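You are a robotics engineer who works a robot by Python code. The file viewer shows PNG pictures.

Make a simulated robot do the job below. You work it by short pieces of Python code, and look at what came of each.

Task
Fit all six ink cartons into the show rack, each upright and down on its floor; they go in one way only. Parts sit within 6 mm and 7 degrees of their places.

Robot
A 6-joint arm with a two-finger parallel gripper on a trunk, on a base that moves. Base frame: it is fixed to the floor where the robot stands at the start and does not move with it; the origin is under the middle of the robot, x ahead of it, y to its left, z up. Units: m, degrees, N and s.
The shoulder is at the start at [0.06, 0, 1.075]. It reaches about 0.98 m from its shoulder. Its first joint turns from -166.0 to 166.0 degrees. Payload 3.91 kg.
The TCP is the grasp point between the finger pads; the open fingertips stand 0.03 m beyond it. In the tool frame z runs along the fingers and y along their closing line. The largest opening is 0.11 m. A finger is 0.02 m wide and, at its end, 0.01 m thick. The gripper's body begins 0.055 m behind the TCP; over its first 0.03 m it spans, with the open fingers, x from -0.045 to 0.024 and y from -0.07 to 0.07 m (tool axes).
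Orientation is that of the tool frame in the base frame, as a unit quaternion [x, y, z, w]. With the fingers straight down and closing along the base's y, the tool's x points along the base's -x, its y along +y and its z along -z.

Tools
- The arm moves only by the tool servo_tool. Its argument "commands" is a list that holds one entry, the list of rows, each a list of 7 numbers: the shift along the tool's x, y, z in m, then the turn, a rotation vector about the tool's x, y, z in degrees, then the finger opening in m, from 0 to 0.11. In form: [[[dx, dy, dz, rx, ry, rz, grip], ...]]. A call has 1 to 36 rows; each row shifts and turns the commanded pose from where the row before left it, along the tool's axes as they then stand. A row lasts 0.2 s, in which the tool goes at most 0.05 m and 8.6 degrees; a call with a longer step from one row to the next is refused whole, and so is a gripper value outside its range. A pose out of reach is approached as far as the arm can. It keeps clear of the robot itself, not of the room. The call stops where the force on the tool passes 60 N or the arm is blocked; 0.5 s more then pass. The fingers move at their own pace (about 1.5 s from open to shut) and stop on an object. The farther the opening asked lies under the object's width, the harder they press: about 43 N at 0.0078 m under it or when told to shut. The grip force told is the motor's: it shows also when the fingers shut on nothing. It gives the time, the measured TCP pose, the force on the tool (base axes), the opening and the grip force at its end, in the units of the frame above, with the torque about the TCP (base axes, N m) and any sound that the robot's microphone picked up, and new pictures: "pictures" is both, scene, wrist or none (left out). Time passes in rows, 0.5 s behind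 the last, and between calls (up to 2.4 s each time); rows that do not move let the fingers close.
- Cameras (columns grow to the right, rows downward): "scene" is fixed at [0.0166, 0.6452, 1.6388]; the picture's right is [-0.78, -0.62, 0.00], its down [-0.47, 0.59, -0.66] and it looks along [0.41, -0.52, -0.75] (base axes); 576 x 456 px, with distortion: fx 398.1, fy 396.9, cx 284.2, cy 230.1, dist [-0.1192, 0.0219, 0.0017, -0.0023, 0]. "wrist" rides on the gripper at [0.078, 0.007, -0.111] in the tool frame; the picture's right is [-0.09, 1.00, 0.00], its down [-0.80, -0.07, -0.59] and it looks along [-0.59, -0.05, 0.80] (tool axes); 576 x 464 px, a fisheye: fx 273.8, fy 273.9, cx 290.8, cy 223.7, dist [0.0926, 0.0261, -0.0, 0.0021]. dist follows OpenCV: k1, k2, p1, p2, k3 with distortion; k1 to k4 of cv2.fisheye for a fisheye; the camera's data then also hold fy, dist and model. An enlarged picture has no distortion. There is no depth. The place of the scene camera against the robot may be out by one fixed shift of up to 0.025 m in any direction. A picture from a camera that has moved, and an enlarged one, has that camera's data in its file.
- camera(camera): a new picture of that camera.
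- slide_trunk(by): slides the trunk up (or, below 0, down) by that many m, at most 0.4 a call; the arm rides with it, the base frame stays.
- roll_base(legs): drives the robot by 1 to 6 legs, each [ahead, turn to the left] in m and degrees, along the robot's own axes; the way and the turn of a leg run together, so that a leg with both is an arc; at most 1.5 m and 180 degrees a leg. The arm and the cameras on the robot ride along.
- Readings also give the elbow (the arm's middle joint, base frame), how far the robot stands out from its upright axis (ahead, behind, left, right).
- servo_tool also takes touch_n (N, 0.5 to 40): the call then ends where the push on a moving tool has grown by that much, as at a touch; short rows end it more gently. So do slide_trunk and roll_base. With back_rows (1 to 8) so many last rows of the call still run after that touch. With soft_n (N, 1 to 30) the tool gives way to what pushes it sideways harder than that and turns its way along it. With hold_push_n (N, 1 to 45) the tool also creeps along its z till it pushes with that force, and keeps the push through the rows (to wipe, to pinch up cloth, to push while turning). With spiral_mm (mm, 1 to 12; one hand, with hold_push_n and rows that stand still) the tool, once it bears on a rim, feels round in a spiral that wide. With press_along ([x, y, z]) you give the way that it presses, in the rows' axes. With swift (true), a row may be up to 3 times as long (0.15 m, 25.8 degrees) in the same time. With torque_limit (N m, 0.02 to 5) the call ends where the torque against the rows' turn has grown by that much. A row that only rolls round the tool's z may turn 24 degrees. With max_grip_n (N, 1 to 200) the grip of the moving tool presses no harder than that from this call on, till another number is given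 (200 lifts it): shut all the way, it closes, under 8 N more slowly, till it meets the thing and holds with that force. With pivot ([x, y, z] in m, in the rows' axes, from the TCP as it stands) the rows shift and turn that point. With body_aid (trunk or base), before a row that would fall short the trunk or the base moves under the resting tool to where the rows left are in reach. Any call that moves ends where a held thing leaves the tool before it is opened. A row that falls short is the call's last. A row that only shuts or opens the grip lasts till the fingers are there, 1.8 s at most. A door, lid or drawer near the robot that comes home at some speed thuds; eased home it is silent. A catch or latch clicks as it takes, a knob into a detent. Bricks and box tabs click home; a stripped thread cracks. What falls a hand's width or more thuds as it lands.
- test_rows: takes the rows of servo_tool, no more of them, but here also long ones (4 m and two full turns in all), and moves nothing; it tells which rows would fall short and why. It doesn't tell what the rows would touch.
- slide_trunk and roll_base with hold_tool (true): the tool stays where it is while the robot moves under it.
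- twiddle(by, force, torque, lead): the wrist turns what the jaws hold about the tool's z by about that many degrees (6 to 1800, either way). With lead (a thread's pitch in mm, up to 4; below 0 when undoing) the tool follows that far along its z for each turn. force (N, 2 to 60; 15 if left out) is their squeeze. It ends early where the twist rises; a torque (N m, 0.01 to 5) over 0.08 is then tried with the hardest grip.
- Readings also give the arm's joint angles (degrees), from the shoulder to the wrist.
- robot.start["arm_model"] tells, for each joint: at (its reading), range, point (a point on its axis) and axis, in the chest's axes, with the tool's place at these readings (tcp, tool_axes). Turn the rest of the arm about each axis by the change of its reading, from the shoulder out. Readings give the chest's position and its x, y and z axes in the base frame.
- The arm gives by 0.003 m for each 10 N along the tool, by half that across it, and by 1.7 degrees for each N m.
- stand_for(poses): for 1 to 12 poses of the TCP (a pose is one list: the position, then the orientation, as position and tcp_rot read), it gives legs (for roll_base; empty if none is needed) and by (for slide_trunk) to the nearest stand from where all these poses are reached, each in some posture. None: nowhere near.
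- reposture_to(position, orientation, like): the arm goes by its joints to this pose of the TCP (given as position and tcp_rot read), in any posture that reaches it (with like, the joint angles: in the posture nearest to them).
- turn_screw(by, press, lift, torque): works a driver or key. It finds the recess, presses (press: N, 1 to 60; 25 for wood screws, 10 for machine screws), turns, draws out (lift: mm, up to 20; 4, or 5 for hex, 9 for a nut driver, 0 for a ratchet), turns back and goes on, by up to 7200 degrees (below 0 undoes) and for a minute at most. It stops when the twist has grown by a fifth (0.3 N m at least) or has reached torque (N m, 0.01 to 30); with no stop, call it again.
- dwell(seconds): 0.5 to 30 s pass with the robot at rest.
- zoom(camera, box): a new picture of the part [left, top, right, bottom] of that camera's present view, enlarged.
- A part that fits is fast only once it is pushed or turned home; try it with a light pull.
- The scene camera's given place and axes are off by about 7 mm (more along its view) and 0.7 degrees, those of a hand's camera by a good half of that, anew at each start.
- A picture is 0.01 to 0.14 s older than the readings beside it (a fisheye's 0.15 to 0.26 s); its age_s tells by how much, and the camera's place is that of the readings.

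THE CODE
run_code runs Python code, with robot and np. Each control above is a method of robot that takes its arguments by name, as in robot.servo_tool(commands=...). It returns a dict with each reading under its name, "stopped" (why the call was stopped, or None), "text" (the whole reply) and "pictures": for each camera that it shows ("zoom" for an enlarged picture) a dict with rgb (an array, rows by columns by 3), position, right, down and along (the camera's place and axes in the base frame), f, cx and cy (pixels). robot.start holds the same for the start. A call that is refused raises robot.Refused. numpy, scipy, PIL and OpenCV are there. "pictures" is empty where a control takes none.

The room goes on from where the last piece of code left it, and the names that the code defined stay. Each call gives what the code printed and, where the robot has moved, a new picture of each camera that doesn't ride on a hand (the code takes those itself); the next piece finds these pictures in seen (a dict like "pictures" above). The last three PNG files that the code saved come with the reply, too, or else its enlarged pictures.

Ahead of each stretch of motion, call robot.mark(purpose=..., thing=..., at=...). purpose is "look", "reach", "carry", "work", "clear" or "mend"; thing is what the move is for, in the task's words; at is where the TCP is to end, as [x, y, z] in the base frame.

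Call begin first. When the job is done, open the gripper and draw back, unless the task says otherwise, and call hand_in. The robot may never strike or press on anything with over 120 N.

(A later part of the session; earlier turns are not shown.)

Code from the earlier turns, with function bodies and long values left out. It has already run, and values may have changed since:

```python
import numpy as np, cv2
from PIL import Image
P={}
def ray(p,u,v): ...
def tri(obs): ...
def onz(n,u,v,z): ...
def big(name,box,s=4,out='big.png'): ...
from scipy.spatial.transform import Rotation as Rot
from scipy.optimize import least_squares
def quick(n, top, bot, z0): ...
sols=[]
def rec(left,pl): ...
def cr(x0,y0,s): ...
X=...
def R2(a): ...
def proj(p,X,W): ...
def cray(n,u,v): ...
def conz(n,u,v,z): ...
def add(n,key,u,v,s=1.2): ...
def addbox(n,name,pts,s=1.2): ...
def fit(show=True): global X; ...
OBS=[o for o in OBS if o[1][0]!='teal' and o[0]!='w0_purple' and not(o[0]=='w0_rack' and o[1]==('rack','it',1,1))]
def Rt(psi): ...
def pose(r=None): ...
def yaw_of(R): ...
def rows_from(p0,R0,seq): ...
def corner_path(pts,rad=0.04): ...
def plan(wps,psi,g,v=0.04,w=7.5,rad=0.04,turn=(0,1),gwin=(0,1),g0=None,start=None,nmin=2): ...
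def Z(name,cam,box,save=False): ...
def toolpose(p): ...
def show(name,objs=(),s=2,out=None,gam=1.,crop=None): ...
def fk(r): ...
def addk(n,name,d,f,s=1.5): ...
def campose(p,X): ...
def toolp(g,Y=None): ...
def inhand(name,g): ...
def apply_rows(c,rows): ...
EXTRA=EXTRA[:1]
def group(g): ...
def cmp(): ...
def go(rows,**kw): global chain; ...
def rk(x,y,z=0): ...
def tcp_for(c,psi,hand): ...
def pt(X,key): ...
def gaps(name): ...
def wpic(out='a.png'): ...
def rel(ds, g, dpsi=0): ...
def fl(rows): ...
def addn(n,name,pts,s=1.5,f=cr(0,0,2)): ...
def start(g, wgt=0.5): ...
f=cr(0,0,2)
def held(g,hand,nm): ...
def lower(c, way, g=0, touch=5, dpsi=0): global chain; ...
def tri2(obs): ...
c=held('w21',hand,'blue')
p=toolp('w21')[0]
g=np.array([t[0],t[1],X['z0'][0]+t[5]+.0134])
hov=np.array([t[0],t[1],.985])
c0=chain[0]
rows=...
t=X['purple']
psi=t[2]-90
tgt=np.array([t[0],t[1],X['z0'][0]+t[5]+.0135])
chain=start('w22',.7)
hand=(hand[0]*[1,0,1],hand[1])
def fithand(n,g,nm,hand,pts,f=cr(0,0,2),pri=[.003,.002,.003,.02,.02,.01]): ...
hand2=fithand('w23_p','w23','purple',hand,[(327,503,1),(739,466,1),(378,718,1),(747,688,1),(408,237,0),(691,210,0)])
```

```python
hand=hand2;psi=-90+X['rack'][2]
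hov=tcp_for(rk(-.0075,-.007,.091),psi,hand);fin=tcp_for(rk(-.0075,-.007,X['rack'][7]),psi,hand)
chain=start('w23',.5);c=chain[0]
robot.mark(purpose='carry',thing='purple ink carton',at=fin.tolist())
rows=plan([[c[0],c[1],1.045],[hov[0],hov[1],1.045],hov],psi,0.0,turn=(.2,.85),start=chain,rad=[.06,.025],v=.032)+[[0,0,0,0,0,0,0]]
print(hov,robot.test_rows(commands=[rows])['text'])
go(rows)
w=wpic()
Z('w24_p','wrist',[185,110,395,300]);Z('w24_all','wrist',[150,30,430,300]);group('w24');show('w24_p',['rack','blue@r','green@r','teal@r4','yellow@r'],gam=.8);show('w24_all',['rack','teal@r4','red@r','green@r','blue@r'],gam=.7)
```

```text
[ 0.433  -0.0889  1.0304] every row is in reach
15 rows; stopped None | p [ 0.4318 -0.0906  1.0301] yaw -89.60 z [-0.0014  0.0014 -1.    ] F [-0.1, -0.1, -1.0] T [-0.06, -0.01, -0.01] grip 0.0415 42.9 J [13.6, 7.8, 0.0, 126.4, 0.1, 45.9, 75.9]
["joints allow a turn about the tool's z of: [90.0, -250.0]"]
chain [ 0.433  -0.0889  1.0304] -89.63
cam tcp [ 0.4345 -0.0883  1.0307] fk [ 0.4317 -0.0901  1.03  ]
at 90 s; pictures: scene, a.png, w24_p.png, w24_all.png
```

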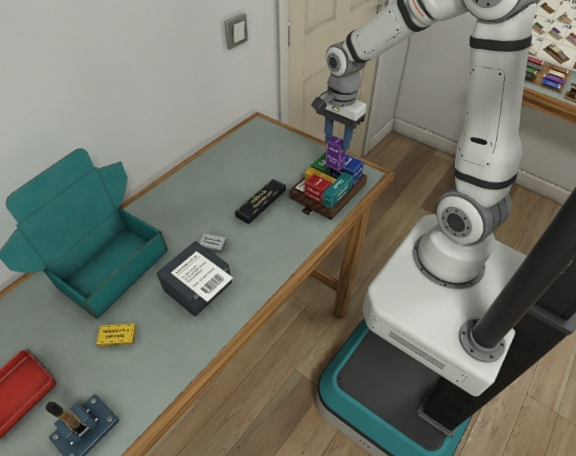

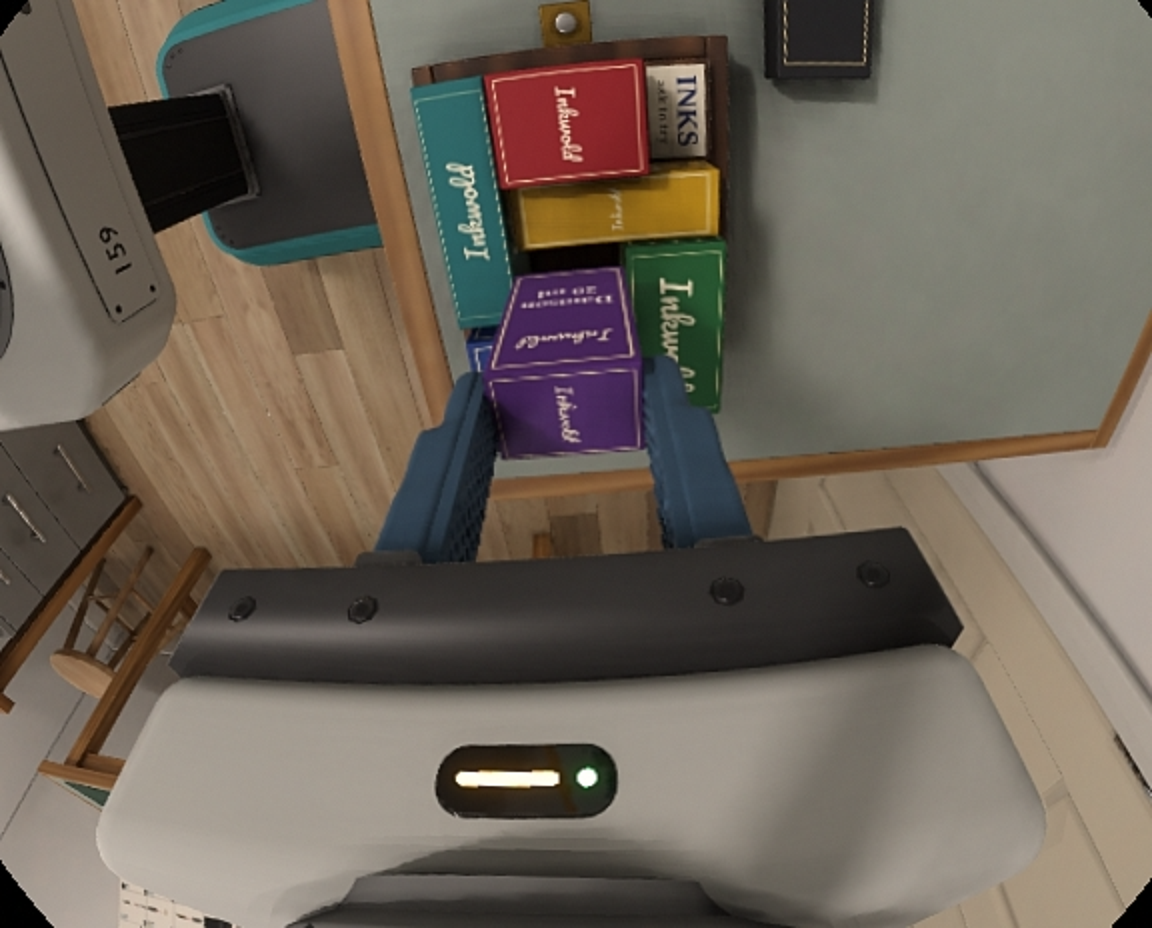

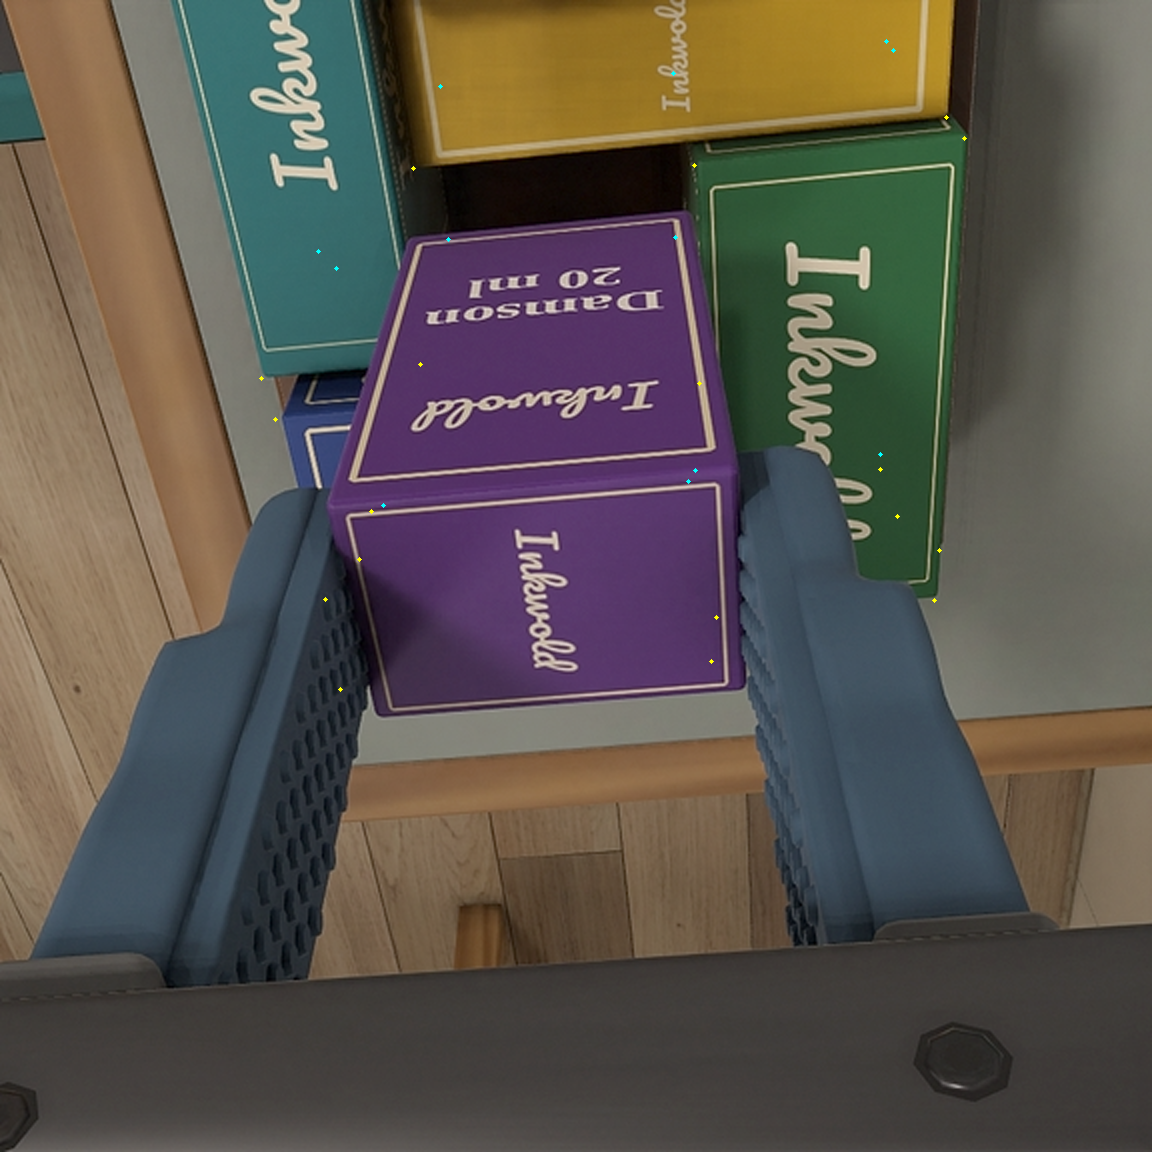

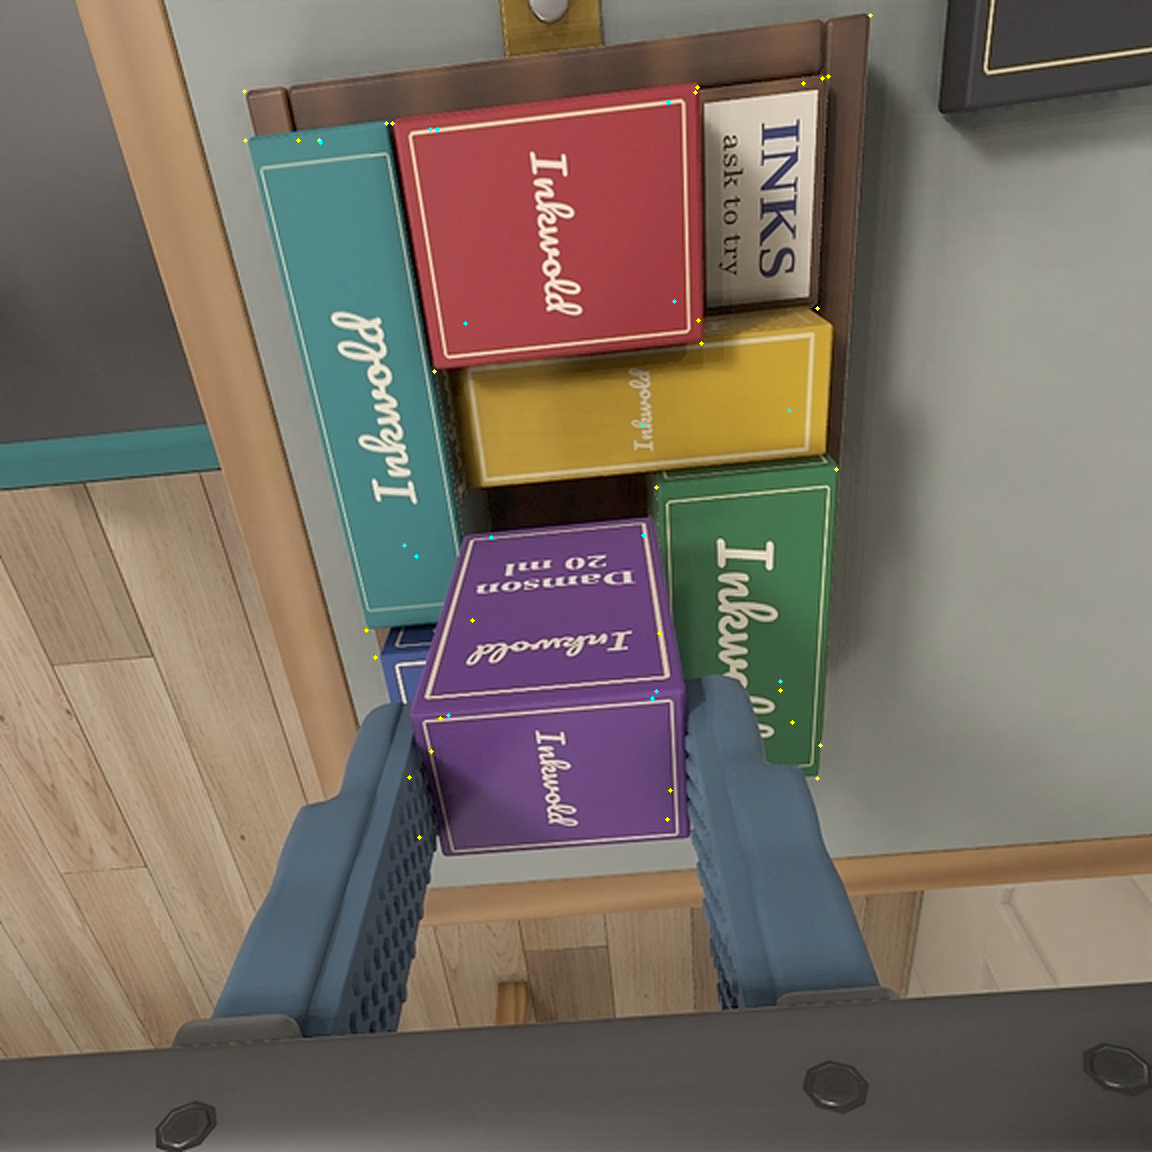

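```python
addk('w24_all','rack',{('ot',-1,1):(245,90),('ot',1,1):(870,13)},f,1.5)
addk('w24_all','lab',{(1,1):(818,89),(1,-1):(809,298)},f,1)
addn('w24_all','teal@r4',[(247,139,1),(388,122,1),(368,628,1)])
addn('w24_all','red@r',[(393,121,1),(697,84,1),(702,341,1),(435,368,1)])
addn('w24_all','yellow@r',[(833,323,1),(826,452,1),(470,488,1)])
addn('w24_p','green@r',[(697,162,1),(966,135,1),(936,596,1)],2)
addn('w24_p','blue@r',[(281,418,1)],2)
addn('w24_p','teal@r4',[(262,376,1)],2)
fit(False)
for k in('teal@r4','red@r','yellow@r','green@r','blue@r'): gaps(k)
print(toolp('w24')[0]);c=held('w24',hand,'purple')
```

```text
teal@r4 x -60.3..-32.2  y -20.2..82.9 yaw 90.04 | walls x +-60.4 y +-83.2 sign from 31.1 38.3
red@r x -30.6..27.5  y 39.5..82.7 yaw 0.03 | walls x +-60.4 y +-83.2 sign from 31.1 38.3
yellow@r x -29.2..58.6  y 10.1..38.2 yaw 0.15 | walls x +-60.4 y +-83.2 sign from 31.1 38.3
green@r x 17.1..60.4  y -79.7..8.5 yaw 90.20 | walls x +-60.4 y +-83.2 sign from 31.1 38.3
blue@r x -57.0..15.9  y -82.6..-24.6 yaw -0.12 | walls x +-60.4 y +-83.2 sign from 31.1 38.3
[ 0.4342 -0.0885  1.0313]
held centre [-6.5 -6.3 84.2] x -28.2..15.2 y -20.5..7.9 z 84.0..84.4 yaw 0.41 up [-0.0048 -0.0085  1.    ]
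at 90 s; pictures: none, as the robot has not moved
```

```python
robot.mark(purpose='carry',thing='purple ink carton',at=tcp_for(rk(-.0074,-.007,X['rack'][7]),psi,hand).tolist())
lower(c,[(-7.3,-7.0,76),(-7.3,-7.0,-2.5)],touch=4)
Z('w25_p','wrist',[185,110,395,300]);Z('w25_all','wrist',[110,0,460,320]);group('w25');show('w25_p',['blue@r','green@r','teal@r4','yellow@r'],gam=.8);show('w25_all',['rack','teal@r4','red@r','green@r','blue@r'],gam=.7)
Z('s25_rack','scene',[281,125,377,221]);show('s25_rack',gam=.7)
```

```text
18 rows; stopped stopped in row 18: the force on the tool changed by as much as was asked; the commanded pose now lies on the row's line, as far along as the tool got | p [ 0.4322 -0.0899  0.9471] yaw -89.60 z [-0.0014  0.0014 -1.    ] F [-0.2, 0.1, 0.9] T [-0.03, 0.05, -0.04] grip 0.0415 42.7 J [13.5, 17.4, 0.0, 130.7, 0.1, 32.1, 76.0]
["joints allow a turn about the tool's z of: [90.0, -250.0]", "stopped in row 18: the force on the tool changed by as much as was asked; the commanded pose now lies on the row's line, as far along as the tool got"]
chain [ 0.4322 -0.0896  0.9437] -89.63
at 94 s; pictures: scene, w25_p.png, w25_all.png, s25_rack.png
```

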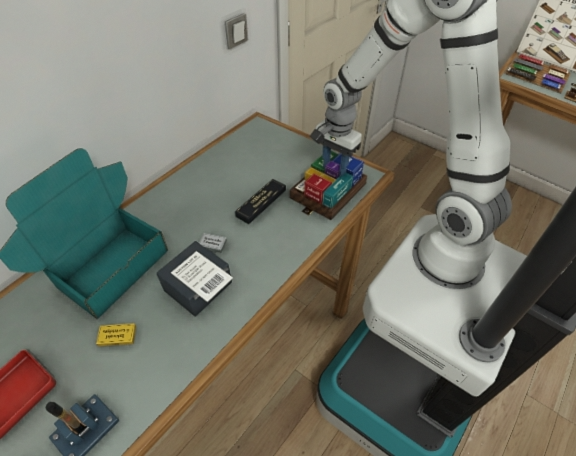

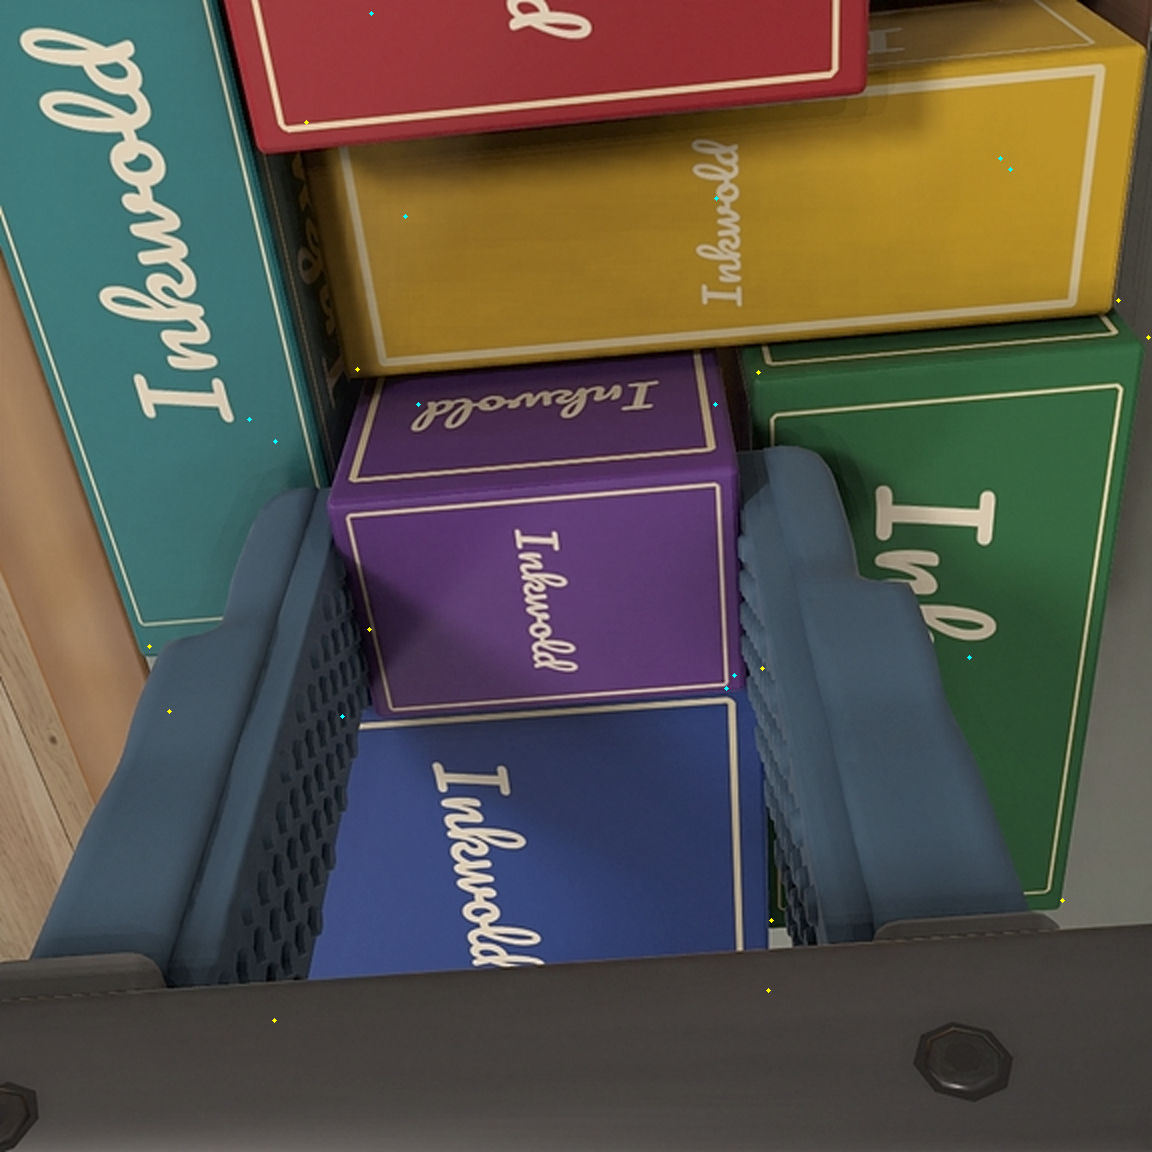

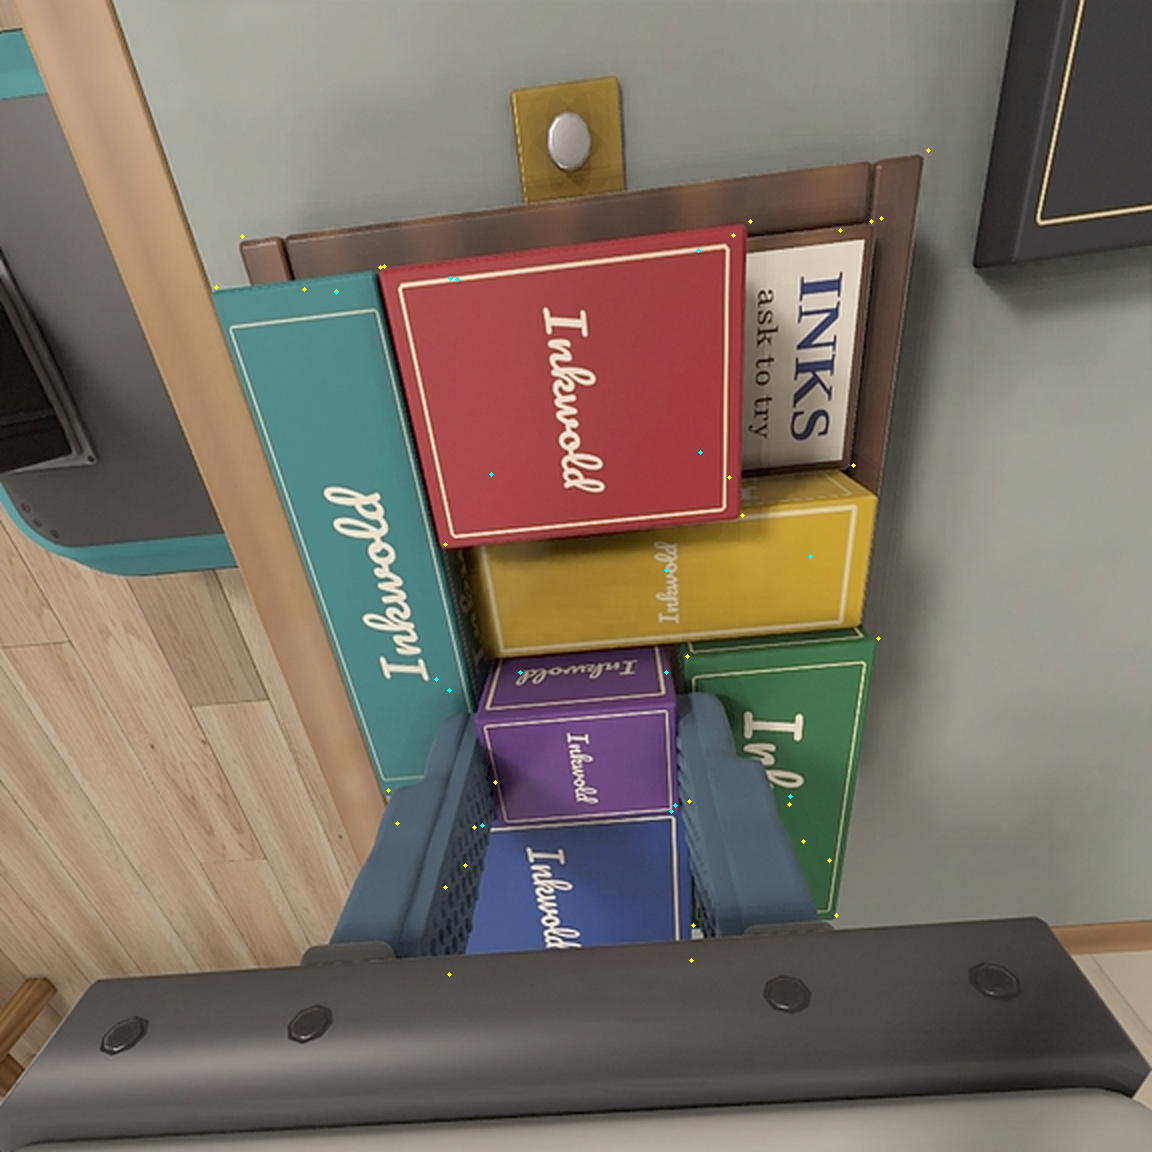

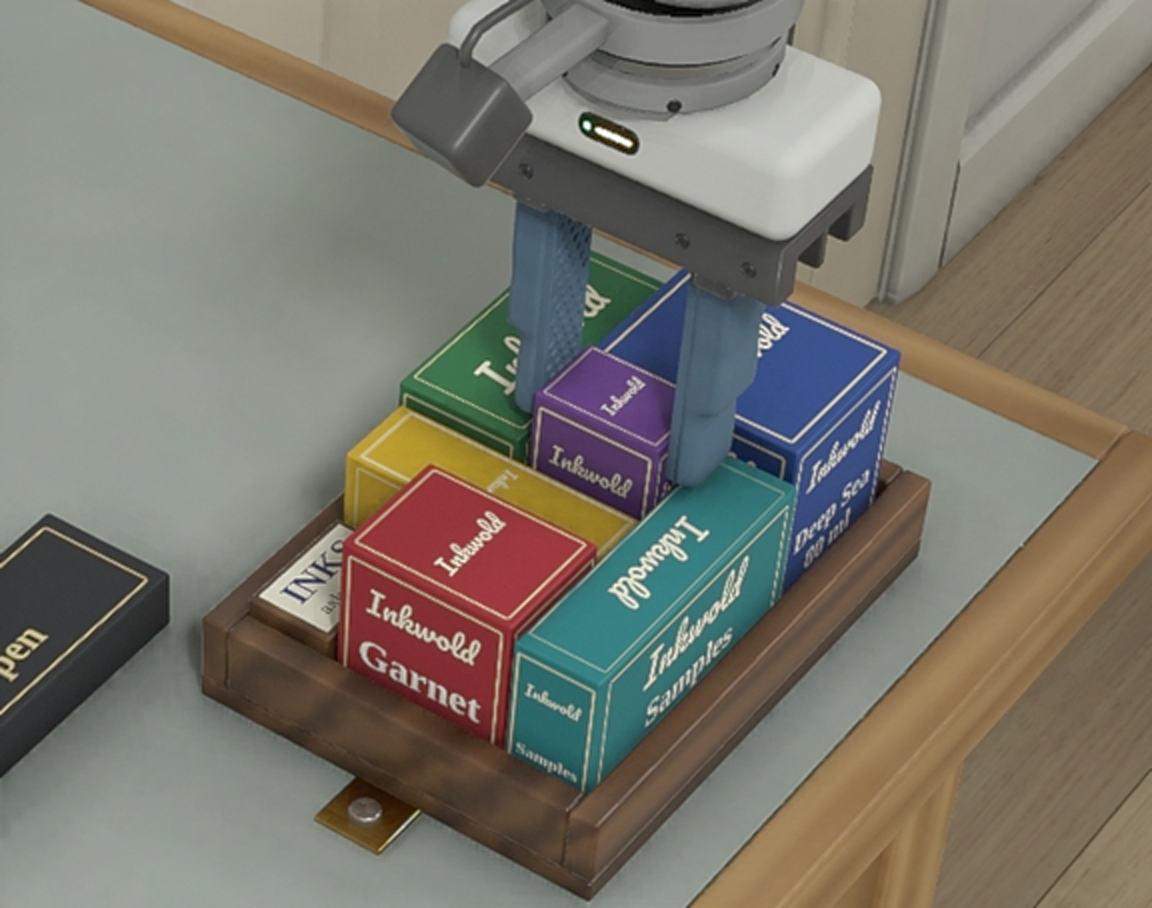

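```python
p=pose()[0];chain=(p,chain[1])
robot.mark(purpose='clear',thing='purple ink carton',at=[float(p[0]),float(p[1]),1.09])
go([[0,0,0,0,0,0,.062]]+plan([[p[0],p[1],1.09]],yaw_of(chain[1]),.09,g0=.062,gwin=(.25,1),start=chain,v=.035)+[[0,0,0,0,0,0,.09]])
Z('w26_all','wrist',[190,20,380,210]);group('w26');show('w26_all',gam=.7)
Z('s26_rack','scene',[281,125,377,221]);show('s26_rack',gam=.7)
a=robot.start['pictures']['scene']['rgb'];b=robot.camera(camera='scene')['pictures']['scene']['rgb']
Image.fromarray(np.hstack([a,b])).save('a.png')
```

```text
10 rows; stopped None | p [ 0.4317 -0.087   1.0886] yaw -89.60 z [-0.0014  0.0014 -1.    ] F [-0.4, 0.2, -0.3] T [0.04, 0.01, -0.01] grip 0.0897 0.1 J [13.3, 2.7, 0.0, 121.9, 0.0, 55.5, 76.3]
["joints allow a turn about the tool's z of: [90.0, -240.0]"]
chain [ 0.4322 -0.0899  1.09  ] -89.63
at 97 s; pictures: scene, w26_all.png, s26_rack.png, a.png
```

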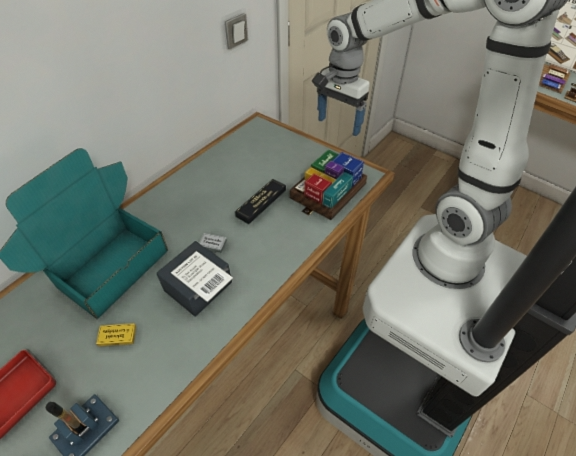

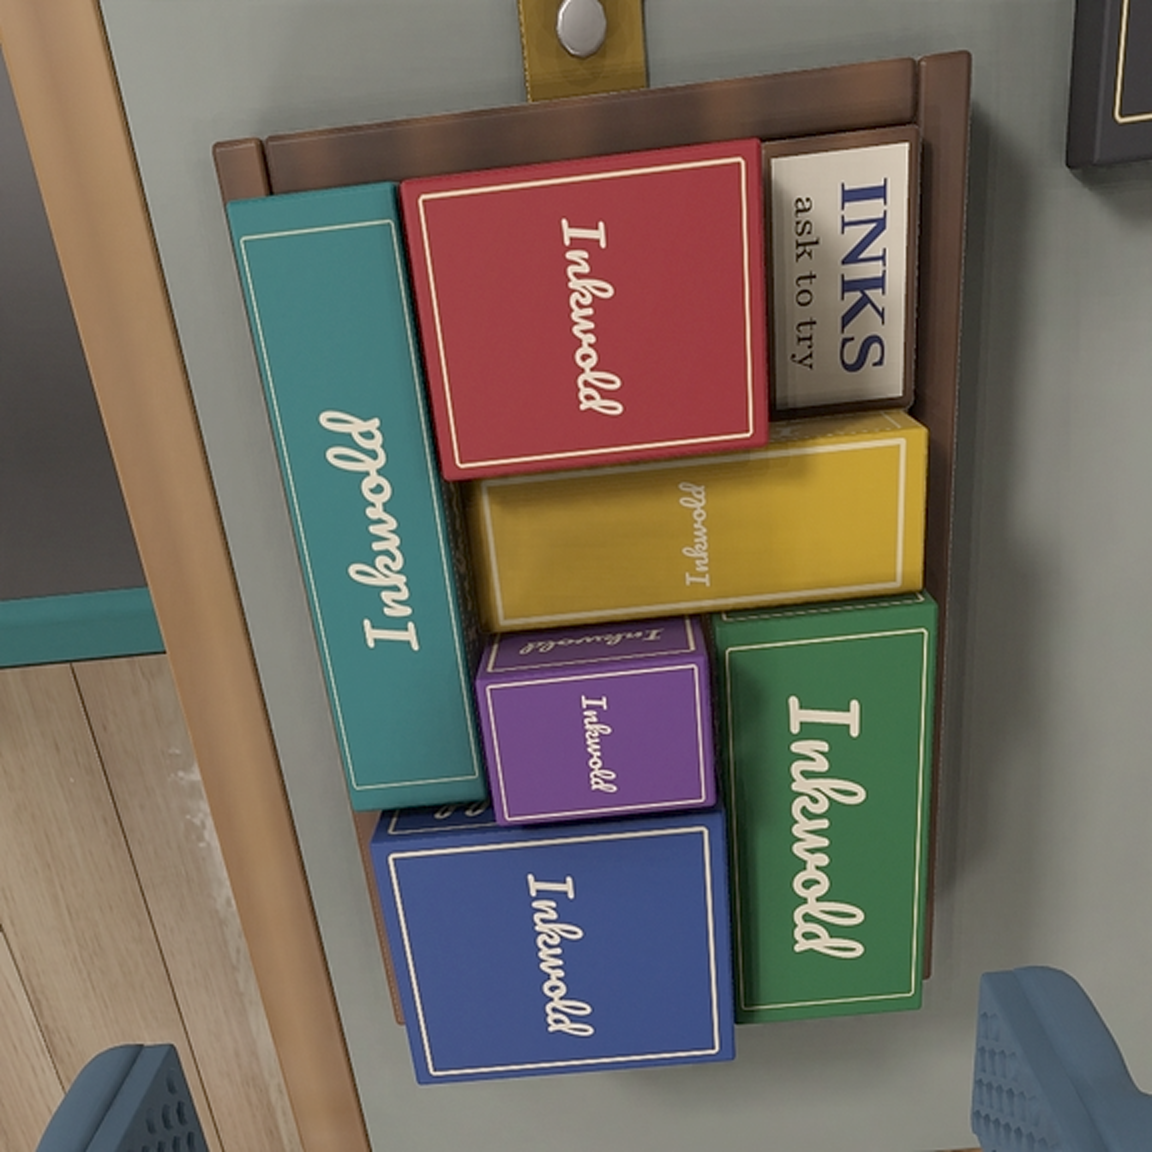

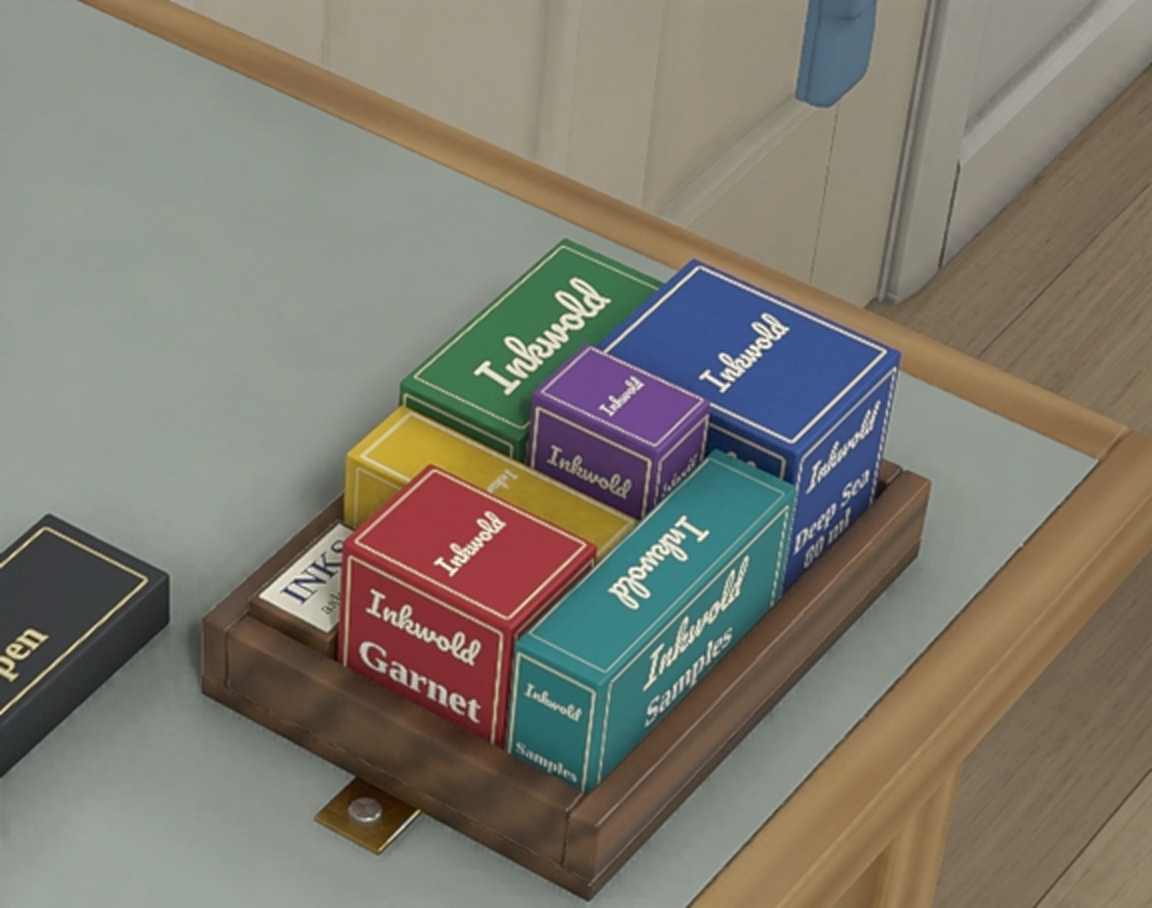

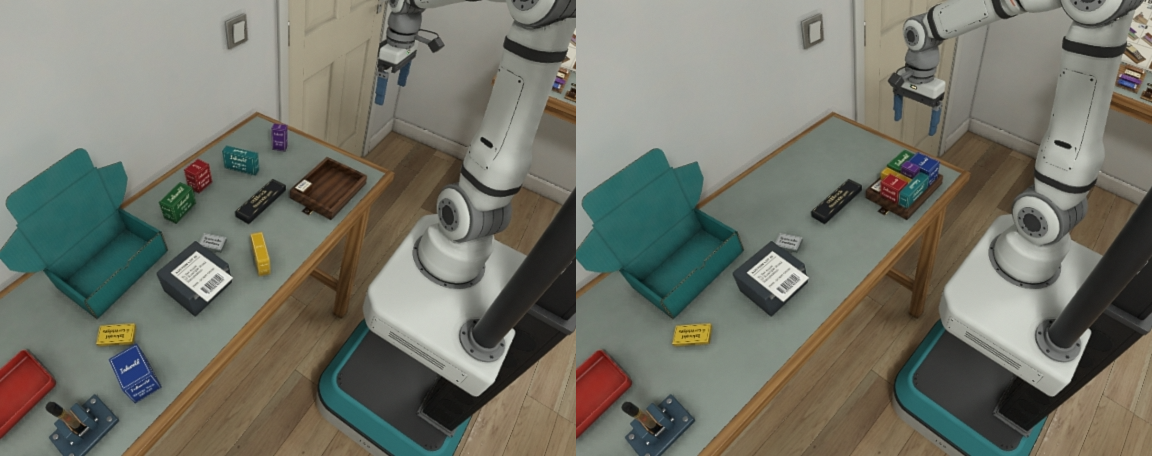

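```python
X['purple@r']=np.array([*rk(-.0073,-.007)[:2],X['rack'][2]])
addk('w26_all','rack',{('ot',-1,1):(212,143),('ot',1,1):(972,50)},f,1.5)
addk('w26_all','lab',{(1,1):(909,141),(1,-1):(901,397)},f,1)
W={'teal@r4':[(226,202),(397,181),(354,812)],'red@r':[(400,180),(760,138),(768,443),(445,481)],'yellow@r':[(928,429),(922,590),(483,634)],'green@r':[(937,604),(921,1009),(717,627)],'blue@r':[(371,843),(418,1085),(735,1060)],'purple@r':[(476,675),(707,654),(716,806),(497,826)]}
S={'teal@r4':[(716,449),(797,488),(517,644),(602,687)],'red@r':[(431,463),(598,547),(512,630),(343,544)],'yellow@r':[(402,406),(346,456)],'green@r':[(565,238),(401,384),(521,440)],'blue@r':[(696,259),(903,352),(800,453)],'purple@r':[(590,346),(711,403),(655,454),(533,395)]}
for k in W:
    addn('w26_all',k,[(u,v,1) for u,v in W[k]]);addn('s26_rack',k,[(u,v,1) for u,v in S[k]],1.2)
fit(False)
pl=sols[0][1]
for k in W:
    nm=k.split('@')[0];i,j,a,b=pl[nm];nom=np.array([(i+a/2)*15-60,(j+b/2)*15-82.5])
    c=R2(-X['rack'][2])@(np.array([*X[k][:2],0])-rk(0,0))*1000
    ow={o[1]:o for o in OBS if o[0]=='w26_all' and o[1][0]==k};os_={o[1]:o for o in OBS if o[0]=='s26_rack' and o[1][0]==k}
    dz=[round(1000*(tri2([('w26_all',*ow[q][2:4]),('s26_rack',*os_[q][2:4])])[0][2]-pt(X,q)[2]),1) for q in ow if q in os_]
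    print(nm,'off place mm',np.round(c[:2]-nom,1),'yaw %.2f'%((X[k][2]-X['rack'][2]+45)%90-45),'top vs on-floor mm',dz)
```

```text
teal off place mm [-1.3  1.3] yaw 0.04 top vs on-floor mm [np.float64(-0.2), np.float64(-0.6), np.float64(0.1)]
red off place mm [-1.5  1.2] yaw 0.03 top vs on-floor mm [np.float64(-0.0), np.float64(-0.3), np.float64(0.4), np.float64(-0.5)]
yellow off place mm [-0.3  1.5] yaw 0.08 top vs on-floor mm [np.float64(-1.4), np.float64(-0.7)]
green off place mm [1.3 1.9] yaw 0.18 top vs on-floor mm [np.float64(-0.6), np.float64(-0.3), np.float64(-0.2)]
blue off place mm [ 2.1 -1.3] yaw -0.17 top vs on-floor mm [np.float64(-0.0), np.float64(-0.1), np.float64(-1.0)]
purple off place mm [0.3 1.4] yaw -0.49 top vs on-floor mm [np.float64(0.4), np.float64(-0.3), np.float64(-1.3), np.float64(-0.1)]
at 97 s; pictures: none, as the robot has not moved
```

Request:
hand_in()

```text
Handed in.
```

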